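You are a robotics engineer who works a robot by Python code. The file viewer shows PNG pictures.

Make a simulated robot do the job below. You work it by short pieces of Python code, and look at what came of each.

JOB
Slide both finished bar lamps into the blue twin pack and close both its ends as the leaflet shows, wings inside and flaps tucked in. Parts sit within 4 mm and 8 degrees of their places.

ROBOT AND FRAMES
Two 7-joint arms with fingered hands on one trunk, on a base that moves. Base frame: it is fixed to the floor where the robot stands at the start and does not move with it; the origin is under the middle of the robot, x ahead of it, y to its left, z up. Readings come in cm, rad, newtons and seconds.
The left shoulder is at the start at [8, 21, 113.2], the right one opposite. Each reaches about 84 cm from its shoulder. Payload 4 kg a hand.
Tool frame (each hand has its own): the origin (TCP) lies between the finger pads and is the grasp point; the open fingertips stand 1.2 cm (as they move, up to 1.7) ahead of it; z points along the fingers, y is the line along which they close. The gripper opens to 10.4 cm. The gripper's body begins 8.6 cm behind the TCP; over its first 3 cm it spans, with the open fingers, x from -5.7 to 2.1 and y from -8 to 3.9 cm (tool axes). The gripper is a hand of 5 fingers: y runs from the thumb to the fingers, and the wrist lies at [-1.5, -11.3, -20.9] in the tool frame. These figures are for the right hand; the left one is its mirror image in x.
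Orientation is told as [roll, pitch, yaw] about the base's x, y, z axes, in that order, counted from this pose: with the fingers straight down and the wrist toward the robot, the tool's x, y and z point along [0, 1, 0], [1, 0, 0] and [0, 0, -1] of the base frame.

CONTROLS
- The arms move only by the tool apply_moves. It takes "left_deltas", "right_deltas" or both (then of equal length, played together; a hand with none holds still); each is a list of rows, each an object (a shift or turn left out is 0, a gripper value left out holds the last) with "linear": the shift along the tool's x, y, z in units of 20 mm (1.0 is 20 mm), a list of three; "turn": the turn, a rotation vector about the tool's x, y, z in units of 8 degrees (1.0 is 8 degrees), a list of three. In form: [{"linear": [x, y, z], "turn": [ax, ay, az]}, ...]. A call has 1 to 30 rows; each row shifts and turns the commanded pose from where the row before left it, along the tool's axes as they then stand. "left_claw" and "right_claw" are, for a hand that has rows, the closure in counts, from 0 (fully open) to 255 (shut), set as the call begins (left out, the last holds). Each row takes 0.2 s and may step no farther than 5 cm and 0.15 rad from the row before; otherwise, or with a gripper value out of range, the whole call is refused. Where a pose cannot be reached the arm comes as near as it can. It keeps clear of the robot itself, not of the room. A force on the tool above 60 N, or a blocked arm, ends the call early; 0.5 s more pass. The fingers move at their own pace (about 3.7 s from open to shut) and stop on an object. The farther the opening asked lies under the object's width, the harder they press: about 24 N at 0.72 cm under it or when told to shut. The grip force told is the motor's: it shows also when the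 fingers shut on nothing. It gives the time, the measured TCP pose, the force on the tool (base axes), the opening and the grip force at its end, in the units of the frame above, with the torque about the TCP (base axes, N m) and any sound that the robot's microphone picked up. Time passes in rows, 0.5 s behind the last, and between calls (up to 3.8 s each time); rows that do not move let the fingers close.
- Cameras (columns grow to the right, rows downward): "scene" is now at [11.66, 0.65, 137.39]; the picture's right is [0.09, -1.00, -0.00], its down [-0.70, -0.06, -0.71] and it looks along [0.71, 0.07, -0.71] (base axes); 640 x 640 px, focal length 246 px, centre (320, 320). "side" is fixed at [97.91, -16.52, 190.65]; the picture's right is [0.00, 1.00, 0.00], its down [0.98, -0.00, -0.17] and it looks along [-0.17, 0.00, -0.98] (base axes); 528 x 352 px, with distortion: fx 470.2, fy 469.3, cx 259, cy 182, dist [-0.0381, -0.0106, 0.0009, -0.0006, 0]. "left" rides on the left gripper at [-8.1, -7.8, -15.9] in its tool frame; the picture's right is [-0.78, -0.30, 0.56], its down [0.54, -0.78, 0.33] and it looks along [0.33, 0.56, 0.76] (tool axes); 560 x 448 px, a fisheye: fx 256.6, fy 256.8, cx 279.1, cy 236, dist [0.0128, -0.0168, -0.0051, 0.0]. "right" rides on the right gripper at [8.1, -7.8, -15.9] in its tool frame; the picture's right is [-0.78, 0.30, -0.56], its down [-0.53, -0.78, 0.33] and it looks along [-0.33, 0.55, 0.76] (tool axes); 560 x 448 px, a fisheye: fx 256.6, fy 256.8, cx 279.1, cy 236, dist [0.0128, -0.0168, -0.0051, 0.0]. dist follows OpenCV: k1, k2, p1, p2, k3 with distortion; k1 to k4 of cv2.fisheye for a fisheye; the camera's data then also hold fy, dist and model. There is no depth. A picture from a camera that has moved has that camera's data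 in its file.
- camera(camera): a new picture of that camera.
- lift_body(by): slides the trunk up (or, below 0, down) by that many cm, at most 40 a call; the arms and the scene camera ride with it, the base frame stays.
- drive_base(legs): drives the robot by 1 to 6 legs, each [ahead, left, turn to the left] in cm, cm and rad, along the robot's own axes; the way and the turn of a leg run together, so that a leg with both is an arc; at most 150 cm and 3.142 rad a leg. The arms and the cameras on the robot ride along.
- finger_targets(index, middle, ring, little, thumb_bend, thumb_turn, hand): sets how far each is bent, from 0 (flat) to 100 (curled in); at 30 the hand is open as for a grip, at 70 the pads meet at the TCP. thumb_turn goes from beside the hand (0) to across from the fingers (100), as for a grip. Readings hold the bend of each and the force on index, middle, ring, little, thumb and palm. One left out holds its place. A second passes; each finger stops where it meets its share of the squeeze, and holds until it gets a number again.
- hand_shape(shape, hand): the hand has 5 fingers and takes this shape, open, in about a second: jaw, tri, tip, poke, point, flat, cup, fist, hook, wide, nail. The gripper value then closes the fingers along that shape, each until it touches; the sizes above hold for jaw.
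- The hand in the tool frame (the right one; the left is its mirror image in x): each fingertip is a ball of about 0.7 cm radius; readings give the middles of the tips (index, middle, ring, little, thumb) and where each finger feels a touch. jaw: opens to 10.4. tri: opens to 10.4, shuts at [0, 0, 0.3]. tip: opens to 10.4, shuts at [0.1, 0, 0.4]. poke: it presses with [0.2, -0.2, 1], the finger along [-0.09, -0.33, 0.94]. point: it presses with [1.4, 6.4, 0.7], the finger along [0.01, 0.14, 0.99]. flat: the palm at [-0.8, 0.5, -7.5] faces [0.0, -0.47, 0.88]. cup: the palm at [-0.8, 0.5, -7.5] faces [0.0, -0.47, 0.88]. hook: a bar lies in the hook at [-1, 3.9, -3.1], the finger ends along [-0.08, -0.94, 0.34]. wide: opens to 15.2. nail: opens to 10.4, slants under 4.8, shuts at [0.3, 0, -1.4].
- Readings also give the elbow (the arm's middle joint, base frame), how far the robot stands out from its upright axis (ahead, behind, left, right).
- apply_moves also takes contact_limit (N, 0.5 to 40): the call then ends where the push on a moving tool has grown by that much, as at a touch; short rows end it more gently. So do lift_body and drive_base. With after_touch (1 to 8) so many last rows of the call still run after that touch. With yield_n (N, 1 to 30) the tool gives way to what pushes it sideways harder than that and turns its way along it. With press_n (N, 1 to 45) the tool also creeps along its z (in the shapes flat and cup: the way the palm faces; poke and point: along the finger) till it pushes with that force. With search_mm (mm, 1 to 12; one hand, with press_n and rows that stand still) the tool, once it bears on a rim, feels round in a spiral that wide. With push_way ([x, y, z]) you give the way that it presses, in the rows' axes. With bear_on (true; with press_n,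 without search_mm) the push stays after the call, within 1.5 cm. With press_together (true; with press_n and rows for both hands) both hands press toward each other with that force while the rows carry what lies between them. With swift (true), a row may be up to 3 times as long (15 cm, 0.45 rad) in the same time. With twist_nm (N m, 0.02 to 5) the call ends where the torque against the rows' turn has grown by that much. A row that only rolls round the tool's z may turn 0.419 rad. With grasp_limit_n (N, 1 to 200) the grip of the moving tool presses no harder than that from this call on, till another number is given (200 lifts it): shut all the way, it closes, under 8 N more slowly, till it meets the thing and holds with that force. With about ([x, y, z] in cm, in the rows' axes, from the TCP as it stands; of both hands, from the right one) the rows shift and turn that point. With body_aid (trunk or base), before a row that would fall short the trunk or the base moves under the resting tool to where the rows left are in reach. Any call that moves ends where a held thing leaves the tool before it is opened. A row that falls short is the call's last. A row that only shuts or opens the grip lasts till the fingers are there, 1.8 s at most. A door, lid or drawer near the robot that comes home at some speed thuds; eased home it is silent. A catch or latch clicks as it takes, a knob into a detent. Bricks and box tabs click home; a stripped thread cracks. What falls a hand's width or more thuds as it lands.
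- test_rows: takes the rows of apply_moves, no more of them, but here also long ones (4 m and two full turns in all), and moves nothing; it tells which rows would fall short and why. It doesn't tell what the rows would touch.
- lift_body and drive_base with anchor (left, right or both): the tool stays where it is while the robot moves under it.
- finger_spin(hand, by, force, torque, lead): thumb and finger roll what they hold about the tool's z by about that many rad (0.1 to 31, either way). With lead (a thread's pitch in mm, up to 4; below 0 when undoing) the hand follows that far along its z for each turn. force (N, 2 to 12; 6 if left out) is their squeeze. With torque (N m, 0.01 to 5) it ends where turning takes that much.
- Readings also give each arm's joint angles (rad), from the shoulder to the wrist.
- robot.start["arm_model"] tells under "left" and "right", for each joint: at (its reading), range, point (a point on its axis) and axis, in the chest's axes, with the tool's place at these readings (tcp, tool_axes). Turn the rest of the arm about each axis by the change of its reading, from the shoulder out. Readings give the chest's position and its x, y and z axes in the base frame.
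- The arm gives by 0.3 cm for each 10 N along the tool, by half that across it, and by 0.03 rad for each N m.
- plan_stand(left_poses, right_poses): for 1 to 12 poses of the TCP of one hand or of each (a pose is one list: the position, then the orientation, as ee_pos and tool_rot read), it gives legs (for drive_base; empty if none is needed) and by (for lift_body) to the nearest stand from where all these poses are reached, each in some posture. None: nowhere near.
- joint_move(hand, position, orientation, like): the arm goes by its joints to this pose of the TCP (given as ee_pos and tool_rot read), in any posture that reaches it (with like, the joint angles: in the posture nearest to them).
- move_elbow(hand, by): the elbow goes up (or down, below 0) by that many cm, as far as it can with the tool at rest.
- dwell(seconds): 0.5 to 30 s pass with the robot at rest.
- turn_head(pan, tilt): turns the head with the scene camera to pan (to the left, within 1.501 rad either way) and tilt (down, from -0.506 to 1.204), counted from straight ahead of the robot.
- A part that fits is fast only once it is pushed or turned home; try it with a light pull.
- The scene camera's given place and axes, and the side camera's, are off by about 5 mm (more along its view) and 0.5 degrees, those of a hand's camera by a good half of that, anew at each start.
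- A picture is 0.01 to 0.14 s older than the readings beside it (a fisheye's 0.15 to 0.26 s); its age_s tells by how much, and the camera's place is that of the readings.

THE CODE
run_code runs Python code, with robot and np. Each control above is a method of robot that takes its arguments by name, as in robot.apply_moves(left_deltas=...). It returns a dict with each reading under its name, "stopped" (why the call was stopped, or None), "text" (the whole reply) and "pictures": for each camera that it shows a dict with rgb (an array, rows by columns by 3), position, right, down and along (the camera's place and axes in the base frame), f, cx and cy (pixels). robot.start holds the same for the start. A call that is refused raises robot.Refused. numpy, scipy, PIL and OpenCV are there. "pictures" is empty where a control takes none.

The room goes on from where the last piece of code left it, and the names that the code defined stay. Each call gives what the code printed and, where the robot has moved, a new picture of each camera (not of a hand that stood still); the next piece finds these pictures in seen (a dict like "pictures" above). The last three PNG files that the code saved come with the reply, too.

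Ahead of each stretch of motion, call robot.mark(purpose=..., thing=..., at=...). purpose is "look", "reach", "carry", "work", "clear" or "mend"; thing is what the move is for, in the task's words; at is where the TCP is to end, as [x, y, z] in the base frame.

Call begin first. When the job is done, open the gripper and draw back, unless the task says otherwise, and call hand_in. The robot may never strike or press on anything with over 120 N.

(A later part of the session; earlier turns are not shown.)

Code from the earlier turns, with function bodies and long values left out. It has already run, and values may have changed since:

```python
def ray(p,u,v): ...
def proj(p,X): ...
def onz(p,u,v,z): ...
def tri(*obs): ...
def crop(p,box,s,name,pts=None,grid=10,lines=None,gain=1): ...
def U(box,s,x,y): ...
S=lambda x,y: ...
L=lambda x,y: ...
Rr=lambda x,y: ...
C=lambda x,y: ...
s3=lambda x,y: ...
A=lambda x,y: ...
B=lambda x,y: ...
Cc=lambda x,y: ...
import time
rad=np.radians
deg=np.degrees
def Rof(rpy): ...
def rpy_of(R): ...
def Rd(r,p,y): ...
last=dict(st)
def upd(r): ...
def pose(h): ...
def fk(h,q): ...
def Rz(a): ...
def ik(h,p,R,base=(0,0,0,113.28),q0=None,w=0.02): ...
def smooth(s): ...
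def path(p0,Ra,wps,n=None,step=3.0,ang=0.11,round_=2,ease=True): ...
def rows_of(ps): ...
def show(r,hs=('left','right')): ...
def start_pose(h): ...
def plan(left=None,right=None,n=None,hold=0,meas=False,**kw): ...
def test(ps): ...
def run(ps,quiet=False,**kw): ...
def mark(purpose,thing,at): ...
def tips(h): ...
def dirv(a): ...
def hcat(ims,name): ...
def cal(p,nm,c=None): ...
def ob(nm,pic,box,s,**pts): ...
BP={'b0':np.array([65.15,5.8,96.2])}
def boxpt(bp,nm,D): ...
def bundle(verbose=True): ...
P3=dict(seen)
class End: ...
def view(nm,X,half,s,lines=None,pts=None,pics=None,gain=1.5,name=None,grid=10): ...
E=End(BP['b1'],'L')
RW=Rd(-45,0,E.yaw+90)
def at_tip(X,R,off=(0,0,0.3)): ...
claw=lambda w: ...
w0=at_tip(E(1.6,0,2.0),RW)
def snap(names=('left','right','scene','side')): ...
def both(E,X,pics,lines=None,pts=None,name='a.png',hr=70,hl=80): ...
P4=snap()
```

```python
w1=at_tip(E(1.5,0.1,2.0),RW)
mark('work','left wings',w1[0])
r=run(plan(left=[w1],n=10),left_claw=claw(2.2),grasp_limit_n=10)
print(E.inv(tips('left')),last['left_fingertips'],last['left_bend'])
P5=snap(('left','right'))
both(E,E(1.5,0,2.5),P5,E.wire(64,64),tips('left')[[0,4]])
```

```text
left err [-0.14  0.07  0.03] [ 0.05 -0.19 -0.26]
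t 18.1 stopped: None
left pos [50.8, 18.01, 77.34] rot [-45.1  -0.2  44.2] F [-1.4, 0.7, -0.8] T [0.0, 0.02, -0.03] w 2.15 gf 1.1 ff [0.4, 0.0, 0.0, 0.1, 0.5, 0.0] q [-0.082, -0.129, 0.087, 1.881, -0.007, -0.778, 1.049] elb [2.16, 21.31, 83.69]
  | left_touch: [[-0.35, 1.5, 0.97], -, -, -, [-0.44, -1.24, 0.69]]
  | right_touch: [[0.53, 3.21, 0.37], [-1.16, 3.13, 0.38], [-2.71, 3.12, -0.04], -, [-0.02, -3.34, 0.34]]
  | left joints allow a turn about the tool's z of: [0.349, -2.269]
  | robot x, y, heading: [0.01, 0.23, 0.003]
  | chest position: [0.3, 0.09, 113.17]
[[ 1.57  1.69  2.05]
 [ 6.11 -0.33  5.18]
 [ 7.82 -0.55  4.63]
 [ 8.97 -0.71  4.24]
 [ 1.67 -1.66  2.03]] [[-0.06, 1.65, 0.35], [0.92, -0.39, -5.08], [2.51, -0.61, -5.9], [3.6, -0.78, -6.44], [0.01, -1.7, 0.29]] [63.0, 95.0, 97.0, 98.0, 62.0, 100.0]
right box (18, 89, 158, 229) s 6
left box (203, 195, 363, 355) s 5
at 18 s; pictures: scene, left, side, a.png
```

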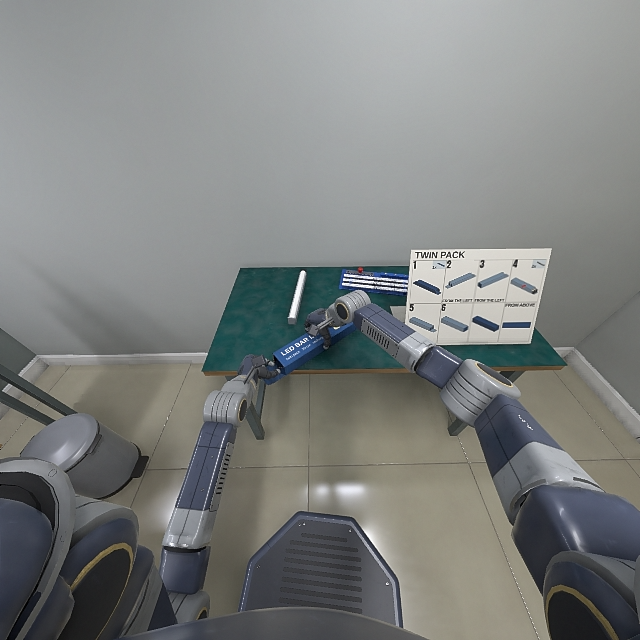

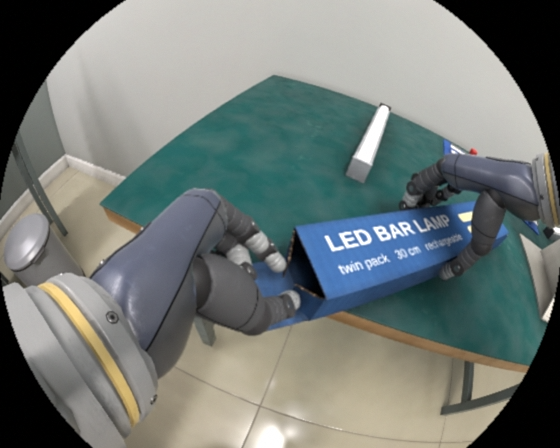

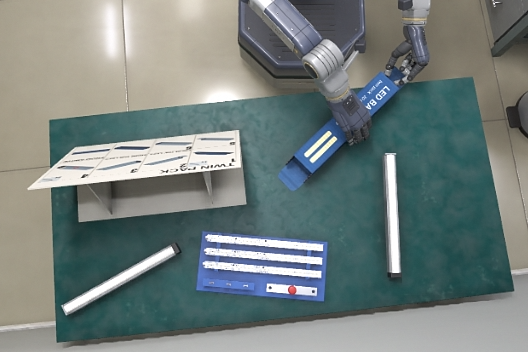

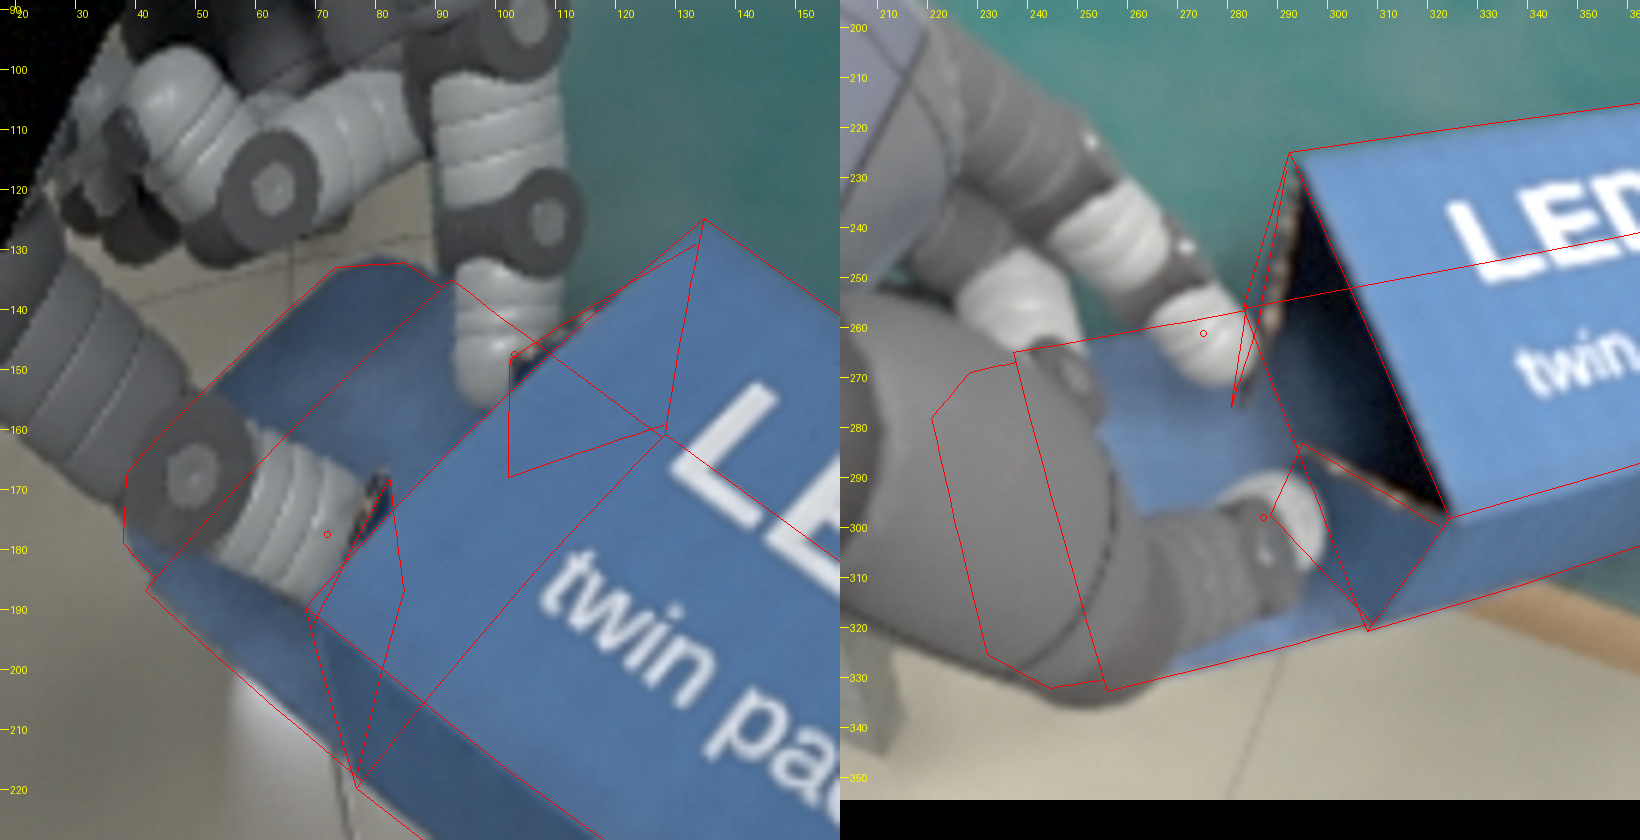

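```python
w2=at_tip(E(0.15,0.1,2.0),RW)
mark('work','left wings',w2[0])
r=run(plan(left=[w2],n=4),contact_limit=6)
print(E.inv(tips('left'))[[0,4]])
P6=snap(('left','right'))
both(E,E(1.5,0,2.5),P6,E.wire(110,110),tips('left')[[0,4]])
w3=at_tip(E(3.2,0.1,2.0),RW)
mark('reach','left flap',w3[0])
r=run(plan(left=[w3],n=3))
P7=snap(('left','right'))
both(E,E(1.5,0,2.5),P7,E.wire(90,90),tips('left')[[0,4]],name='b.png')
```

```text
left err [-0.28  0.03  0.05] [ 0.01 -0.15 -0.26]
t 19.8 stopped: None
left pos [51.61, 17.01, 77.36] rot [-45.1  -0.1  44.2] F [-1.3, 0.1, 0.4] T [0.01, 0.03, -0.01] w 1.76 gf 0.8 ff [0.5, 0.1, 0.0, 0.1, 0.7, 0.0] q [-0.093, -0.094, 0.066, 1.852, -0.049, -0.784, 1.093] elb [3.37, 21.26, 83.47]
  | left_touch: [[-0.34, 1.9, 1.24], -, -, -, [-0.35, -2.12, 1.18]]
  | right_touch: [[0.64, 3.22, 0.35], [-1.11, 3.07, 0.45], [-2.74, 3.08, -0.05], -, [0.0, -3.33, 0.26]]
  | left joints allow a turn about the tool's z of: [0.349, -2.269]
  | robot x, y, heading: [0.01, 0.23, 0.003]
  | chest position: [0.31, 0.08, 113.17]
[[ 0.31  1.67  2.04]
 [ 0.43 -1.86  1.99]]
right box (18, 89, 158, 229) s 6
left box (188, 198, 348, 358) s 5
left err [-0.21 -0.03  0.13] [ 0.14 -0.11 -0.2 ]
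t 20.8 stopped: stopped in row 3 (left hand): the held thing left the tool; the commanded pose is now the measured one
left pos [49.54, 19.12, 77.44] rot [-45.   -0.2  44.2] F [0.8, 0.3, -0.2] T [0.05, -0.03, -0.02] w 1.96 gf 0.1 ff [0.0, 0.1, 0.0, 0.0, 0.0, 0.0] q [-0.065, -0.171, 0.117, 1.911, 0.054, -0.766, 0.988] elb [0.76, 21.4, 84.37]
  | right_touch: [[0.74, 3.22, 0.43], [-1.12, 3.07, 0.4], [-2.66, 3.08, -0.02], -, [0.05, -3.28, 0.25]]
  | left joints allow a turn about the tool's z of: [0.349, -1.745]
  | robot x, y, heading: [0.01, 0.23, 0.003]
  | chest position: [0.28, 0.09, 113.17]
  | stopped in row 3 (left hand): the held thing left the tool; the commanded pose is now the measured one
right box (19, 89, 159, 229) s 6
left box (225, 191, 385, 351) s 5
at 21 s; pictures: scene, left, side, a.png, b.png
```

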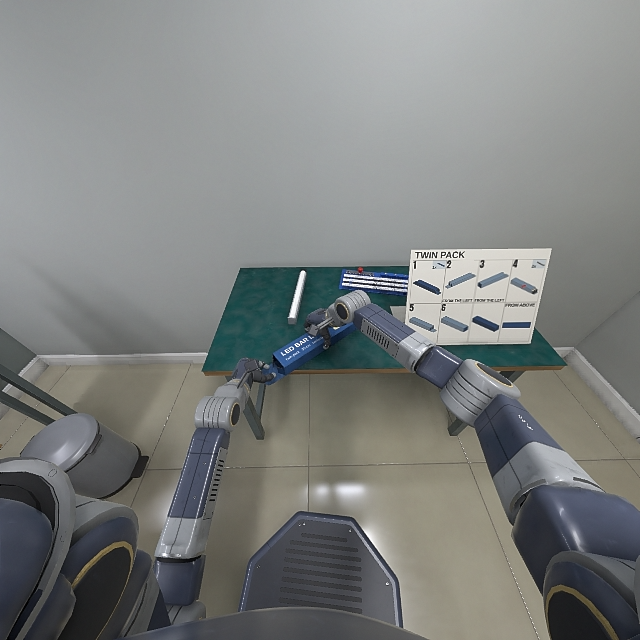

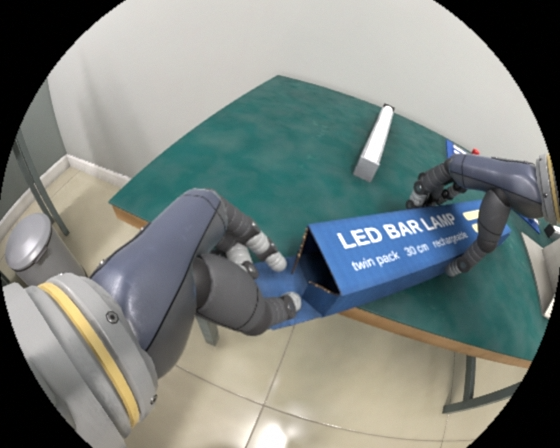

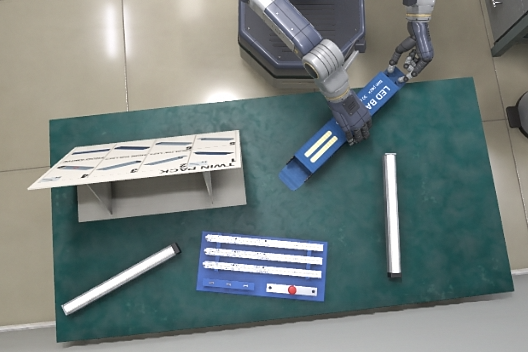

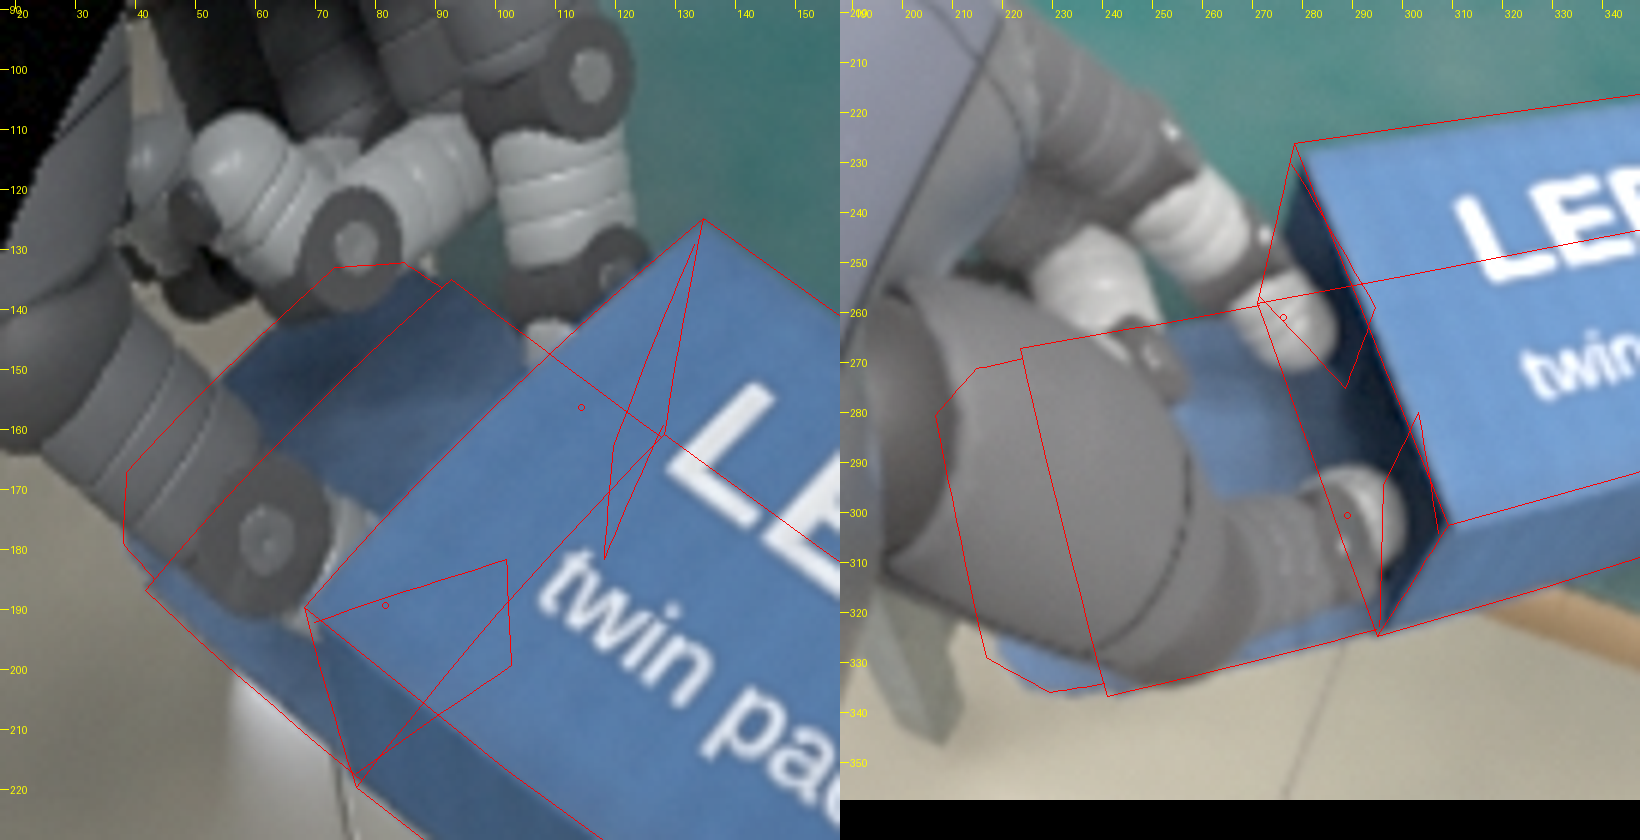

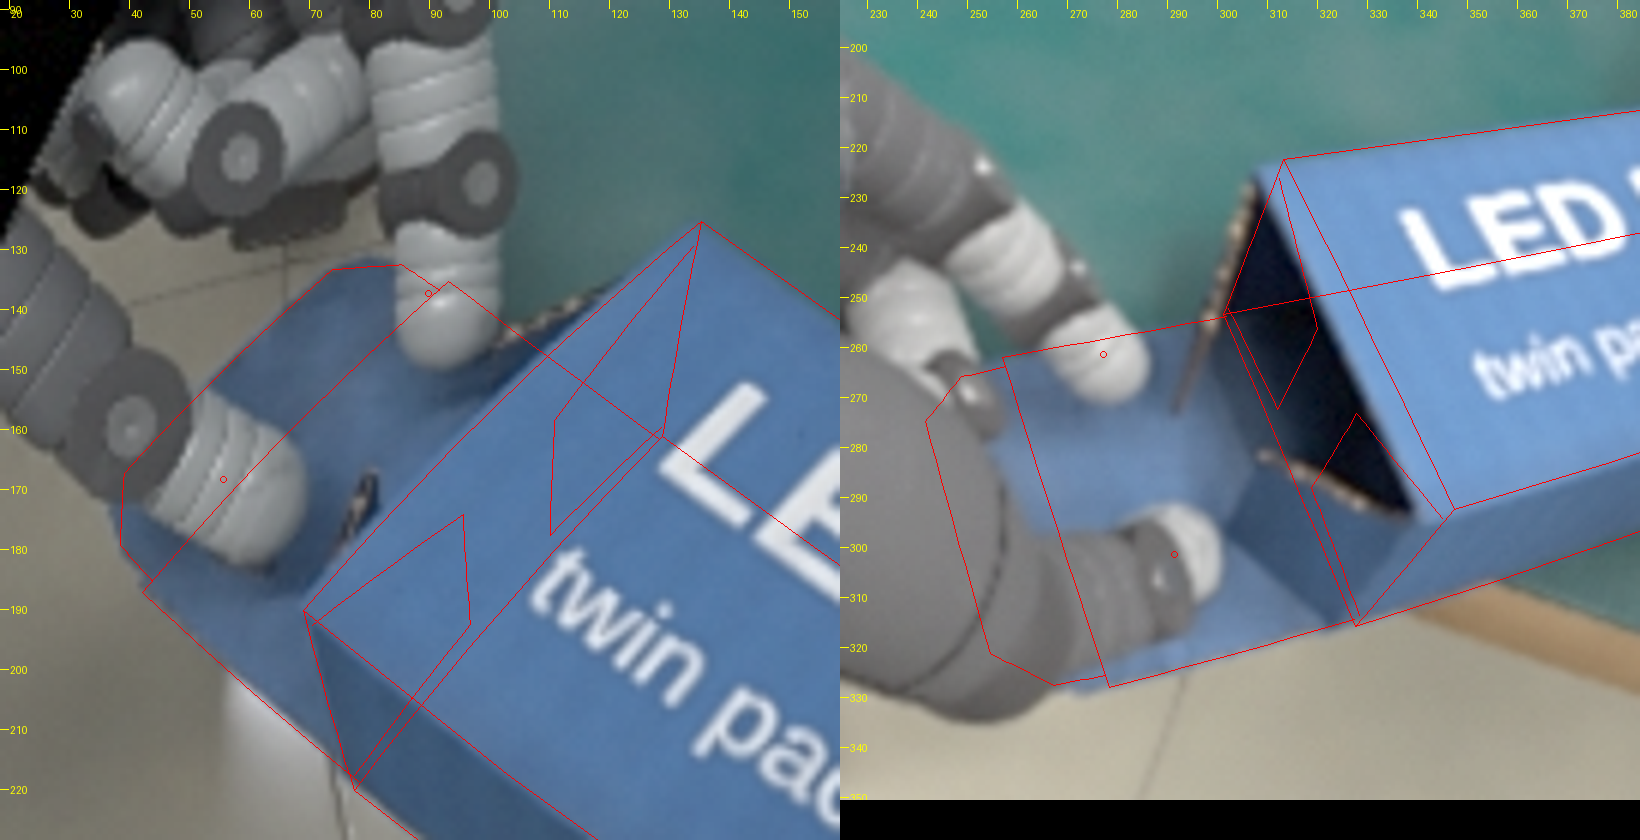

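```python
P7=snap(('left','right','side')); r=upd(robot.camera(camera='left')); print(r['text'][:300])
hcat([view('right',E(1,0,2.5),50,8,E.wire(57,61,None),None,P7),view('left',E(1,0,2.5),50,8,E.wire(57,61,None),None,P7)],'a.png')
view('left',E(1,0,2),55,11,None,None,P7,gain=2.0,name='b.png')
view('left',E(1.5,0,2),60,10,None,None,P4,gain=2.2,name='c.png')
import importlib
for m in('numba','mujoco','matplotlib','torch'): print(m,importlib.util.find_spec(m) is not None)
```

```text
taken
right box (43, 113, 143, 213) s 8
left box (260, 220, 360, 320) s 8
left box (254, 218, 364, 328) s 11
left box (224, 216, 344, 336) s 10
numba False
mujoco True
matplotlib False
torch False
at 21 s; pictures: a.png, b.png, c.png
```

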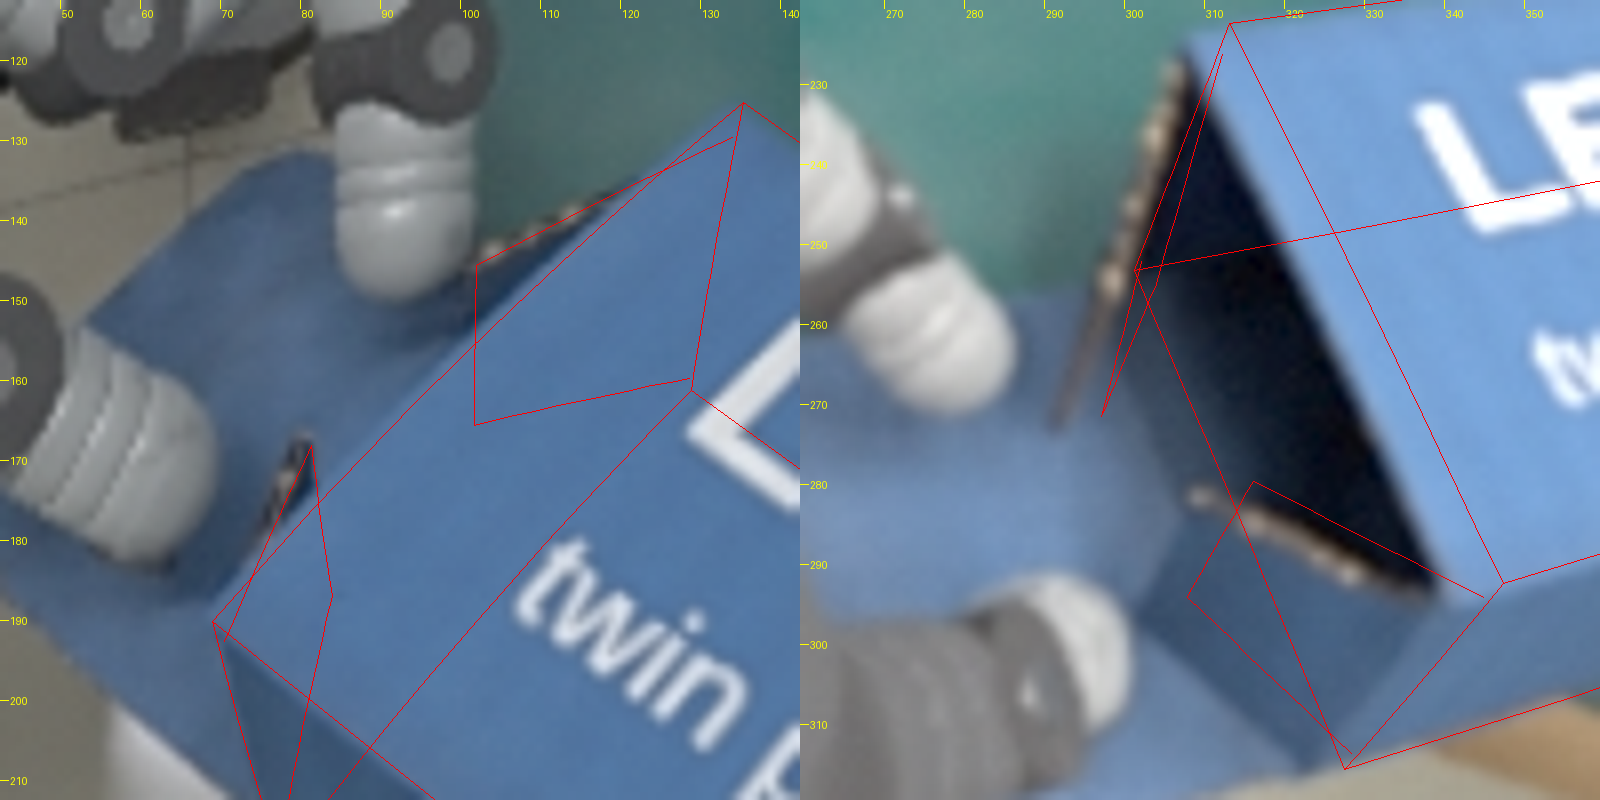

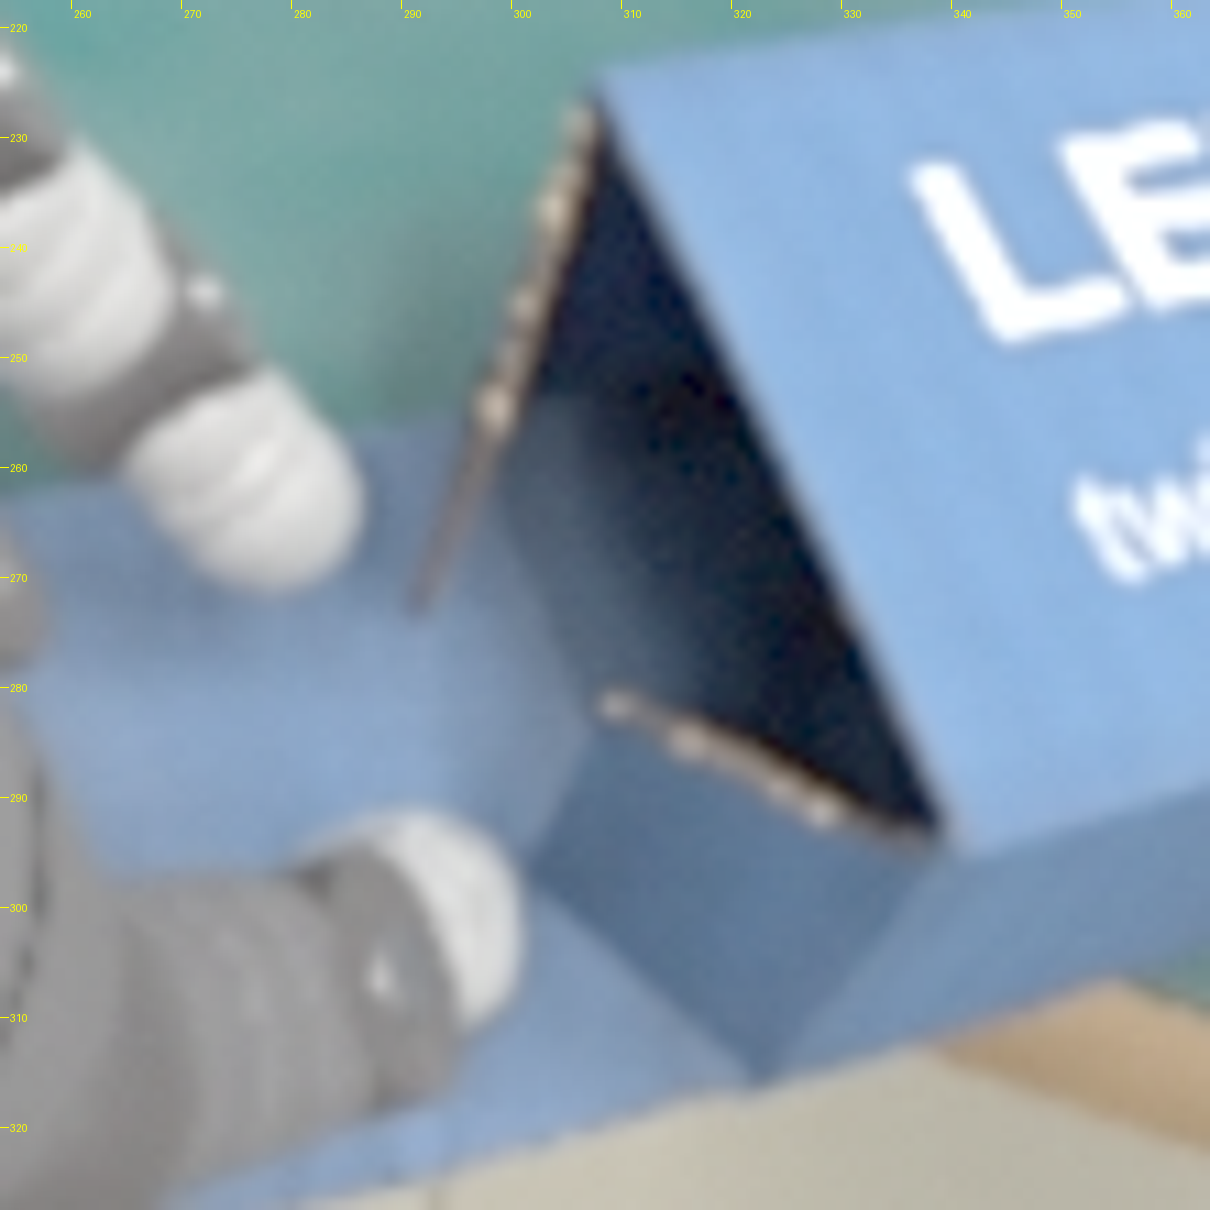

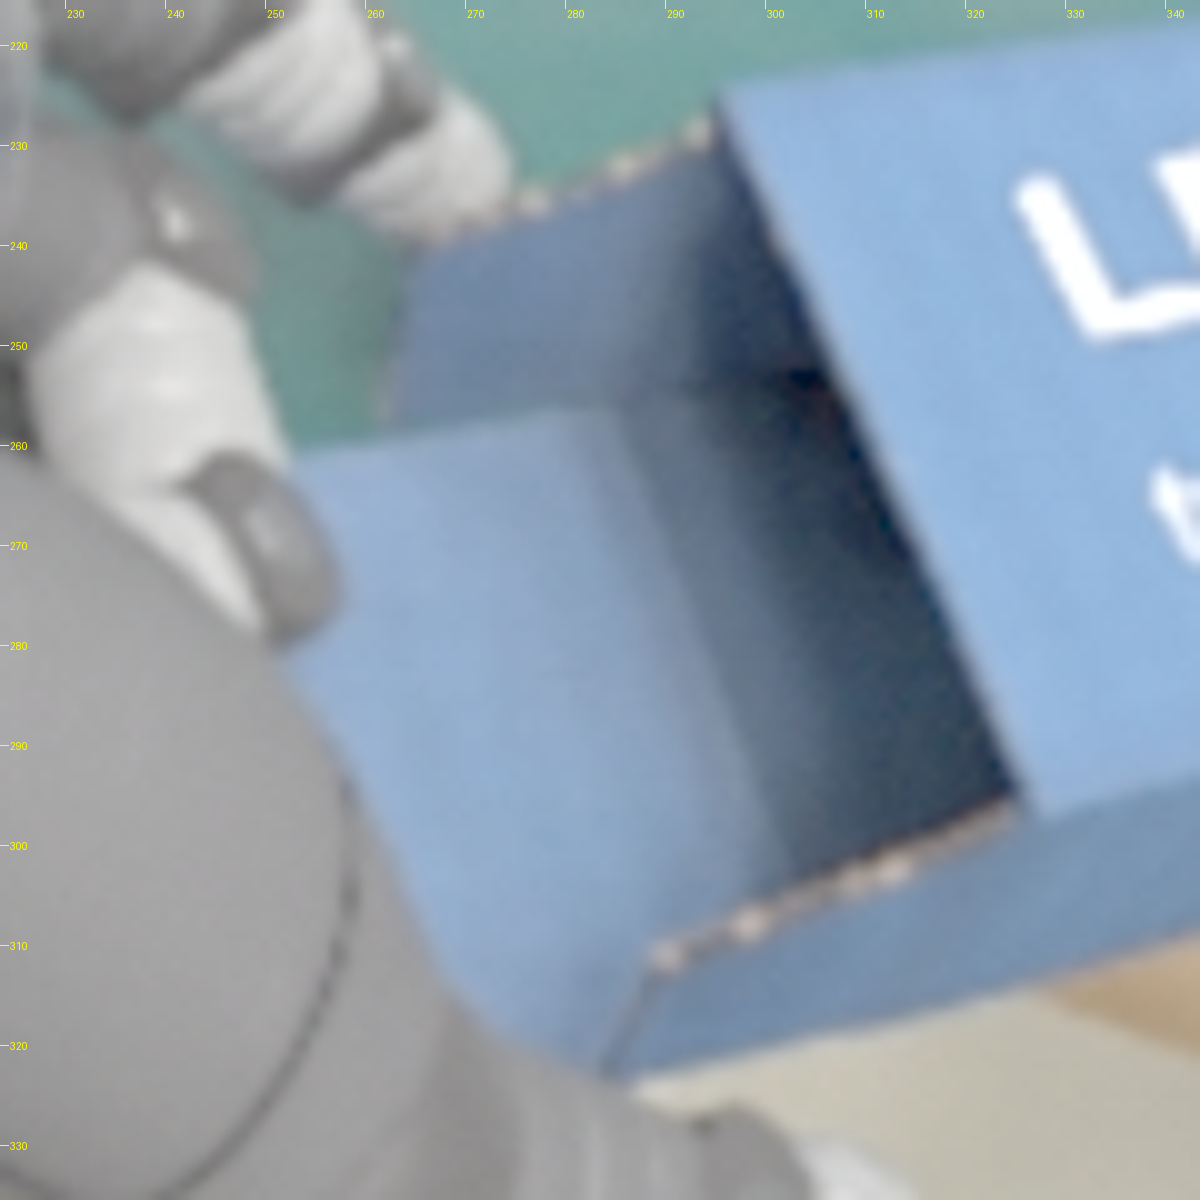

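```python
r=upd(robot.dwell(seconds=0.5)); show(r,['left'])
P7=snap(('left','right','side'))
hcat([view('right',E(1,0,2.5),50,8,E.wire(57,61,None),None,P7),view('left',E(1,0,2.5),50,8,E.wire(57,61,None),None,P7)],'a.png')
```

```text
t 21.3 stopped: None
left pos [49.56, 19.11, 77.43] rot [-45.   -0.2  44.2] F [-0.4, -0.3, 0.3] T [0.0, -0.01, 0.0] w 1.95 gf 0.0 ff [0.0, 0.0, 0.0, 0.0, 0.1, 0.0] q [-0.065, -0.171, 0.117, 1.911, 0.054, -0.766, 0.988] elb [1.28, 21.28, 83.88]
  | right_touch: [[0.64, 3.2, 0.41], [-1.07, 3.14, 0.36], [-2.76, 3.1, 0.02], -, [-0.06, -3.38, 0.33]]
  | robot x, y, heading: [0.01, 0.23, 0.003]
  | chest position: [0.29, 0.1, 113.17]
right box (43, 113, 143, 213) s 8
left box (260, 220, 360, 320) s 8
at 21 s; pictures: scene, side, a.png
```

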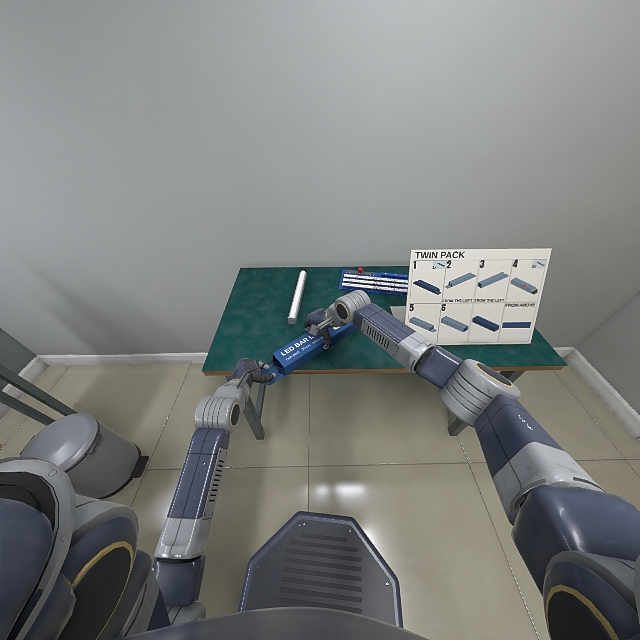

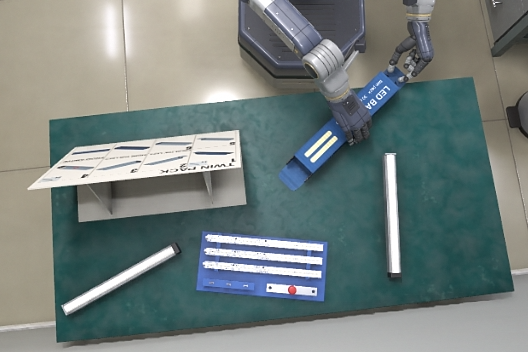

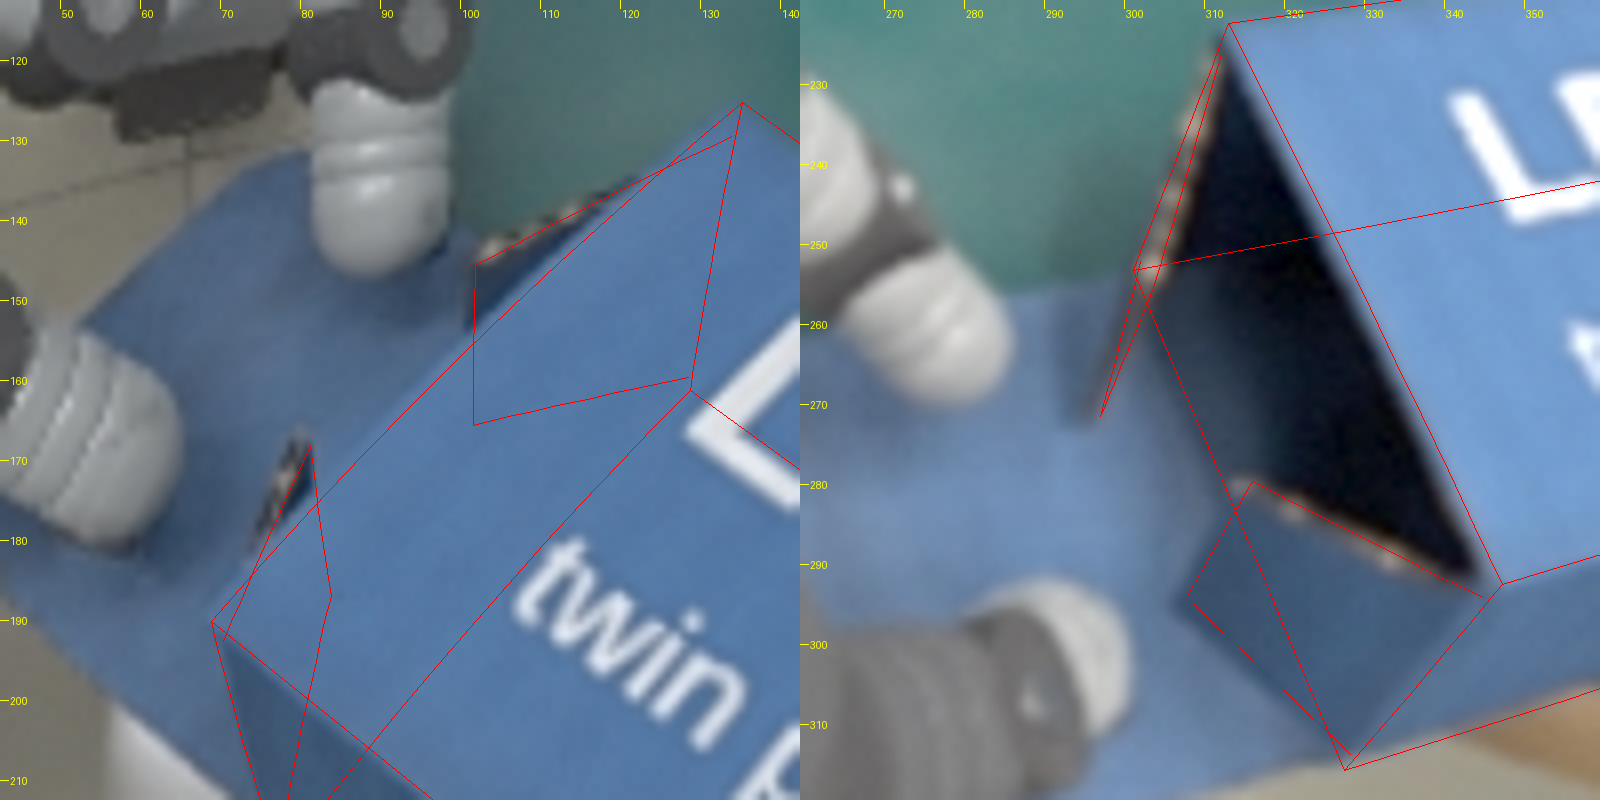

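```python
def segseg(p1,d1,p2,d2):
    # complex 2D segments, closest points
    dot=lambda a,b:(a*np.conj(b)).real
    r=p1-p2;a=dot(d1,d1);e=dot(d2,d2);f=dot(d2,r);c=dot(d1,r);b=dot(d1,d2)
    den=a*e-b*b
    s=np.clip((b*f-c*e)/np.maximum(den,1e-9),0,1); t=np.clip((b*s+f)/e,0,1); s=np.clip((b*t-c)/a,0,1)
    return p1+s*d1,p2+t*d2,s
def sim(W,N=200,err=0.13,seed=0,steps=700,nom=False,mu=(0.5,1.3)):
    # W: rows (a,h,pitch,d) of the index ball; may be (K,4) or (K,4,N)
    g=np.random.default_rng(seed); u=lambda a,b:(g.uniform(a,b,N) if not nom else np.full(N,(a+b)/2))
    a0=u(0.03,.22); H=u(4.38,4.48); L1=H-.07-u(.25,.33); L2=u(1.6,1.72); O=a0+.07j
    off=(g.normal(0,err,N)+1j*g.normal(0,err,N))*(not nom); muf=u(*mu); muc=u(.15,.7); ty=u(1.0,1.8); ya=rad(50); k=ty/ya
    W=np.array(W,float); W=W[:,:,None]*np.ones(N) if W.ndim==2 else W
    q=np.zeros((2,N)); v=np.zeros((2,N)); rest=np.zeros((2,N)); br=np.zeros((6,N)); I=np.array([[9000.],[900.]]); kc=35.
    cr=lambda a,b:(np.conj(a)*b).imag
    out=[]; fmax=np.zeros(N); prev=None
    for i in range(len(W)-1):
        for j in range(steps):
            w=W[i]+(W[i+1]-W[i])*min(1,(j+1)/(steps*.85))
            pi=w[0]+1j*w[1]+off; pt=pi+w[3]*np.exp(-1j*rad(w[2])); pit=rad(w[2])
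            if prev is None: prev=(pi,pt,pit)
            bodies=[(pi,3*np.exp(1j*(rad(104)-pit)),.7,pi-prev[0],muf),(pt,3*np.exp(1j*(rad(65)-pit)),.83,pt-prev[1],muf),(-.075+1j*(H-.075),-5+0j*H,.075,0*pi,muc)]
            om=-(pit-prev[2]); prev=(pi,pt,pit)
            d1=L1*np.exp(1j*q[0]); C=O+d1; d2=(L2-.05)*np.exp(1j*q[1])
            th=np.array([q[0],q[1]-q[0]]); rest=np.clip(rest,th-ya,th+ya); tq=-k*(th-rest)
            Q=np.array([tq[0]-tq[1],tq[1]]); ss=None; fs=[]
            for bi,(p,d,R,vp,m) in enumerate(bodies):
                for li,(p0,dd) in enumerate(((O,d1),(C,d2))):
                    x,y,s=segseg(p0,dd,p,d); n=x-y; ds=np.abs(n)+1e-9; n=n/ds; pen=np.maximum(R+.075-ds,0); fn=kc*pen*(3 if bi==2 else 1)
                    cp=x-n*.075; vl=1j*v[0]*(cp-O) if li==0 else 1j*v[0]*d1+1j*v[1]*(cp-C)
                    vb=vp+(1j*om*(cp-p) if bi<2 else 0); tt=1j*n; vt=((vl-vb)*np.conj(tt)).real
                    b=br[2*bi+li]=np.clip(br[2*bi+li]-kc*vt,-m*fn,m*fn); F=fn*n+b*tt
                    if li==0: Q[0]+=cr(cp-O,F)
                    else: Q[0]+=cr(d1,F); Q[1]+=cr(cp-C,F)
                    if bi==0 and li==1: ss=s*L2
                    fs.append(fn)
            v=(v+Q/I)*np.array([[.985],[.95]]); q=q+v; fmax=np.maximum(fmax,np.max(fs[:4],0))
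        tip=O+L1*np.exp(1j*q[0])+L2*np.exp(1j*q[1])
        out.append(dict(t1=deg(q[0]),phi=deg(q[1]),ta=tip.real,th=tip.imag-(H-.225),s=ss,fi=fs[0]+fs[1],ft=fs[2]+fs[3],fe=fs[4]+fs[5],fmax=fmax.copy()))
    return out
def rep(W,o):
    for w,x in zip(W[1:],o): print(np.round(w,2),' '.join(f"{k}={np.percentile(v,5):.2f}/{np.median(v):.2f}/{np.percentile(v,95):.2f}" for k,v in x.items() if k!='fmax'))
    x=o[-1]; print('ok',np.mean((x['ta']<-.8)&(x['th']<.1)),'fmax',np.percentile(x['fmax'],[50,95]))
def arc(th,rho=5.5,nn=.75):
    z=.1+.07j+(rho-1j*nn)*np.exp(1j*rad(th)); return z.real,z.imag
d=2.2
W=[(*arc(t),70,d) for t in(-2,25,50,75)]+[(0.9,5.7,65,d),(0.5,5.45,58,d),(0.9,4.9,52,d),(1.25,4.45,50,d),(0.7,4.7,50,d),(0.3,5.1,55,d),(-0.25,5.2,55,d)]
t0=time.time(); o=sim(W); rep(W,o); print(time.time()-t0)
```

```text
[ 5.4   1.71 70.    2.2 ] t1=22.11/23.92/25.90 phi=28.59/30.91/33.53 ta=5.14/5.27/5.41 th=-1.82/-1.64/-1.45 s=1.60/1.65/1.71 fi=0.06/0.11/0.16 ft=0.00/0.00/0.00 fe=0.00/0.00/0.00
[ 4.21  3.8  70.    2.2 ] t1=45.68/47.71/49.93 phi=56.88/59.14/61.68 ta=3.54/3.72/3.87 th=0.16/0.29/0.44 s=1.13/1.33/1.55 fi=0.13/0.24/0.35 ft=0.00/0.00/0.00 fe=0.00/0.00/0.00
[ 2.25  5.19 70.    2.2 ] t1=70.40/72.83/74.73 phi=82.58/84.71/86.83 ta=1.31/1.50/1.68 th=1.32/1.40/1.48 s=1.14/1.36/1.57 fi=0.14/0.24/0.35 ft=0.00/0.00/0.00 fe=0.00/0.00/0.00
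[ 0.9  5.7 65.   2.2] t1=84.58/86.75/88.72 phi=97.34/99.42/101.41 ta=-0.08/0.09/0.27 th=1.50/1.56/1.64 s=1.29/1.51/1.66 fi=0.16/0.22/0.30 ft=0.00/0.00/0.00 fe=0.00/0.00/0.00
[ 0.5   5.45 58.    2.2 ] t1=87.83/89.42/90.78 phi=102.35/110.62/122.49 ta=-0.64/-0.42/-0.20 th=1.32/1.48/1.60 s=0.89/1.16/1.40 fi=0.28/0.63/1.45 ft=0.00/0.00/0.00 fe=0.00/0.18/0.82
[ 0.9  4.9 52.   2.2] t1=85.95/88.98/90.99 phi=93.54/96.39/104.57 ta=-0.28/0.01/0.23 th=1.50/1.57/1.66 s=0.49/0.70/0.92 fi=0.22/0.32/0.88 ft=0.00/0.00/0.00 fe=0.00/0.00/0.46
[ 1.25  4.45 50.    2.2 ] t1=81.64/85.42/87.66 phi=85.74/88.66/91.87 ta=0.29/0.50/0.72 th=1.50/1.57/1.64 s=0.18/0.36/0.58 fi=0.23/0.32/0.41 ft=0.00/0.00/0.00 fe=0.00/0.00/0.00
[ 0.7  4.7 50.   2.2] t1=88.73/90.49/91.95 phi=94.26/102.50/112.54 ta=-0.51/-0.26/0.03 th=1.44/1.54/1.64 s=0.30/0.43/0.64 fi=0.28/2.41/7.53 ft=0.00/0.00/0.00 fe=0.00/2.91/8.50
[ 0.3  5.1 55.   2.2] t1=88.20/89.82/91.24 phi=110.15/122.58/128.91 ta=-0.91/-0.77/-0.57 th=1.19/1.33/1.49 s=0.54/0.76/1.00 fi=0.36/4.38/7.45 ft=0.00/0.00/0.00 fe=2.18/8.40/14.37
[-0.25  5.2  55.    2.2 ] t1=88.85/101.88/104.22 phi=105.81/109.89/138.75 ta=-1.47/-1.26/-0.99 th=1.03/1.38/1.50 s=0.74/0.96/1.19 fi=0.00/0.19/5.88 ft=0.00/0.00/0.71 fe=11.19/15.75/15.75
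ok 0.025 fmax [ 7.67 13.38]
2.6482741832733154
at 21 s; pictures: none, as the robot has not moved
```

```python
d=2.2
W=[(*arc(t),70,d) for t in(-2,25,50,75)]+[(0.9,5.75,65,d),(0.15,5.7,60,d),(-0.15,5.4,55,d),(0.55,5.05,50,d),(1.2,4.45,50,d),(0.7,4.7,50,d),(0.3,5.1,55,d),(-0.25,5.2,55,d)]
o=sim(W); rep(W,o)
```

```text
[ 5.4   1.71 70.    2.2 ] t1=22.11/23.92/25.90 phi=28.59/30.91/33.53 ta=5.14/5.27/5.41 th=-1.82/-1.64/-1.45 s=1.60/1.65/1.71 fi=0.06/0.11/0.16 ft=0.00/0.00/0.00 fe=0.00/0.00/0.00
[ 4.21  3.8  70.    2.2 ] t1=45.68/47.71/49.93 phi=56.88/59.14/61.68 ta=3.54/3.72/3.87 th=0.16/0.29/0.44 s=1.13/1.33/1.55 fi=0.13/0.24/0.35 ft=0.00/0.00/0.00 fe=0.00/0.00/0.00
[ 2.25  5.19 70.    2.2 ] t1=70.40/72.83/74.73 phi=82.58/84.71/86.83 ta=1.31/1.50/1.68 th=1.32/1.40/1.48 s=1.14/1.36/1.57 fi=0.14/0.24/0.35 ft=0.00/0.00/0.00 fe=0.00/0.00/0.00
[ 0.9   5.75 65.    2.2 ] t1=84.45/86.60/88.55 phi=97.44/99.51/101.49 ta=-0.07/0.10/0.28 th=1.50/1.56/1.64 s=1.34/1.56/1.69 fi=0.17/0.23/0.30 ft=0.00/0.00/0.00 fe=0.00/0.00/0.00
[ 0.15  5.7  60.    2.2 ] t1=87.76/89.13/90.36 phi=113.09/120.74/127.61 ta=-0.80/-0.65/-0.49 th=1.24/1.35/1.48 s=1.19/1.43/1.65 fi=0.47/1.17/2.54 ft=0.00/0.00/1.56 fe=0.50/2.24/6.50
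[-0.15  5.4  55.    2.2 ] t1=86.29/88.19/99.91 phi=120.26/137.98/142.22 ta=-1.23/-0.97/-0.83 th=0.95/1.03/1.29 s=0.96/1.21/1.42 fi=0.27/4.19/6.81 ft=0.00/2.24/6.21 fe=2.07/8.83/15.75
[ 0.55  5.05 50.    2.2 ] t1=73.59/76.23/93.93 phi=101.38/156.32/159.49 ta=-0.60/-0.38/-0.18 th=0.39/0.47/1.55 s=0.66/0.99/1.16 fi=0.23/1.61/7.09 ft=0.00/0.00/0.59 fe=0.00/0.41/15.75
[ 1.2   4.45 50.    2.2 ] t1=61.34/65.10/87.49 phi=89.48/178.35/195.92 ta=0.04/0.29/0.55 th=-0.92/-0.43/1.60 s=0.25/0.63/0.99 fi=0.19/1.66/2.80 ft=0.00/0.00/0.00 fe=0.00/0.00/0.00
[ 0.7  4.7 50.   2.2] t1=69.34/72.92/91.10 phi=96.03/176.00/193.90 ta=-0.54/-0.24/-0.02 th=-0.64/-0.14/1.58 s=0.38/0.67/0.93 fi=0.00/1.54/4.79 ft=0.00/0.00/0.84 fe=0.00/0.00/7.76
[ 0.3  5.1 55.   2.2] t1=78.14/81.98/90.61 phi=110.59/175.25/177.37 ta=-1.08/-0.88/-0.61 th=0.00/0.01/1.45 s=0.51/0.58/1.00 fi=0.00/0.00/3.53 ft=0.00/0.28/0.60 fe=0.08/0.54/11.97
[-0.25  5.2  55.    2.2 ] t1=87.59/90.87/102.89 phi=113.21/177.10/178.82 ta=-1.74/-1.53/-1.02 th=0.00/0.01/1.36 s=0.37/0.43/1.19 fi=0.00/0.00/4.78 ft=0.00/0.31/0.56 fe=0.02/0.40/15.75
ok 0.775 fmax [ 8.28 14.22]
at 21 s; pictures: none, as the robot has not moved
```

```python
x0=np.array([[1.0,5.8,55],[0.3,5.8,45],[0.1,5.55,42],[0.6,5.1,45],[1.2,4.45,50],[0.7,4.65,50],[0.3,5.15,52],[0,5.3,55]])
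def mkW(x,d): return [(*arc(50),65,d),(*arc(75),62,d)]+[(*k,d) for k in x]
import inspect
_sim=sim
def evalpop(Xs,ds,M=40,seed=0):
    Ws=np.stack([np.array([(*arc(-2),70,d),(*arc(25),70,d)]+mkW(x,d)) for x,d in zip(Xs,ds)],-1); Ws=np.repeat(Ws,M,axis=2)
    o=sim(Ws,N=Ws.shape[2],seed=seed,steps=400,err=.14); x=o[-1]
    ok=(x['ta']<-.8)&(x['th']<.1)
    dip=np.maximum(0,-o[-3]['th']-.6)
    sc=ok-0.06*np.maximum(0,x['fmax']-3.5)-.5*dip
    return sc.reshape(-1,M).mean(1),ok.reshape(-1,M).mean(1)
g=np.random.default_rng(1); m=x0.astype(float); sd=np.ones_like(m)*[.15,.13,5]; md,sdd=2.2,.2; t0=time.time()
for it in range(5):
    Xs=m+sd*g.normal(size=(50,*m.shape)); ds=np.clip(md+sdd*g.normal(size=50),1.55,3)
    sc,ok=evalpop(Xs,ds,seed=it); el=np.argsort(-sc)[:12]
    m=Xs[el].mean(0); sd=.6*sd+.4*Xs[el].std(0); md=ds[el].mean()
    print(it,sc.mean().round(2),sc[el].mean().round(2),ok.mean().round(2),round(time.time()-t0))
    if time.time()-t0>40: break
W=[(*arc(-2),70,md),(*arc(25),70,md)]+mkW(m,md); o=sim(W); rep(W,o)
```

```text
0 0.05 0.29 0.38 4
1 0.16 0.4 0.51 7
2 0.33 0.53 0.65 11
3 0.41 0.61 0.71 15
4 0.38 0.57 0.69 18
[ 5.4   1.71 70.    2.21] t1=22.11/23.92/25.90 phi=28.59/30.91/33.53 ta=5.14/5.27/5.41 th=-1.82/-1.64/-1.45 s=1.60/1.65/1.71 fi=0.06/0.11/0.16 ft=0.00/0.00/0.00 fe=0.00/0.00/0.00
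[ 4.21  3.8  65.    2.21] t1=45.68/47.71/49.93 phi=56.88/59.14/61.68 ta=3.54/3.72/3.87 th=0.16/0.29/0.44 s=1.13/1.33/1.55 fi=0.13/0.24/0.35 ft=0.00/0.00/0.00 fe=0.00/0.00/0.00
[ 2.25  5.19 62.    2.21] t1=70.40/72.83/74.73 phi=82.58/84.71/86.83 ta=1.31/1.50/1.68 th=1.32/1.40/1.48 s=1.14/1.36/1.57 fi=0.14/0.24/0.35 ft=0.00/0.00/0.00 fe=0.00/0.00/0.00
[ 1.11  5.93 59.35  2.21] t1=81.43/83.80/85.79 phi=95.47/97.34/99.14 ta=0.20/0.36/0.55 th=1.49/1.55/1.63 s=1.56/1.65/1.71 fi=0.16/0.22/0.29 ft=0.00/0.00/0.00 fe=0.00/0.00/0.00
[ 0.19  5.99 40.83  2.21] t1=85.29/88.80/90.30 phi=109.84/115.74/120.81 ta=-0.64/-0.48/-0.25 th=1.34/1.42/1.53 s=1.52/1.64/1.71 fi=0.34/0.61/0.94 ft=0.00/0.00/0.00 fe=0.00/0.30/1.80
[-0.12  5.31 39.85  2.21] t1=80.70/84.95/87.06 phi=141.51/148.44/153.09 ta=-1.04/-0.92/-0.65 th=0.64/0.78/1.00 s=0.96/1.22/1.51 fi=0.88/3.82/7.39 ft=0.00/0.00/1.67 fe=0.00/5.12/10.31
[ 0.8   5.08 45.55  2.21] t1=68.64/72.11/87.52 phi=106.86/152.92/159.87 ta=-0.23/-0.10/0.20 th=0.32/0.47/1.53 s=0.82/1.10/1.37 fi=0.35/1.33/4.63 ft=0.00/0.00/1.06 fe=0.00/0.00/1.92
[ 1.29  4.41 51.41  2.21] t1=58.64/62.67/83.58 phi=97.38/179.14/198.48 ta=0.24/0.37/0.67 th=-1.06/-0.49/1.56 s=0.38/0.76/1.06 fi=0.34/1.68/2.65 ft=0.00/0.00/0.72 fe=0.00/0.00/0.00
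[ 0.62  4.64 51.34  2.21] t1=69.22/73.07/89.87 phi=109.14/183.27/204.41 ta=-0.47/-0.31/-0.06 th=-0.92/-0.33/1.49 s=0.38/0.71/0.94 fi=0.72/1.70/3.12 ft=0.00/0.06/2.31 fe=0.00/0.00/1.56
[ 0.25  5.11 53.6   2.21] t1=78.10/81.61/88.90 phi=124.47/175.57/177.42 ta=-1.09/-0.90/-0.66 th=0.00/0.01/1.29 s=0.56/0.62/0.83 fi=0.00/0.00/2.44 ft=0.00/0.32/0.67 fe=0.05/0.48/3.58
[-0.03  5.4  54.98  2.21] t1=83.82/87.30/89.82 phi=130.00/177.08/178.52 ta=-1.49/-1.29/-0.83 th=0.00/0.01/1.20 s=0.44/0.49/1.20 fi=0.00/0.00/2.06 ft=0.00/0.34/0.58 fe=0.03/0.41/3.76
ok 0.91 fmax [ 6.52 12.57]
at 21 s; pictures: none, as the robot has not moved
```

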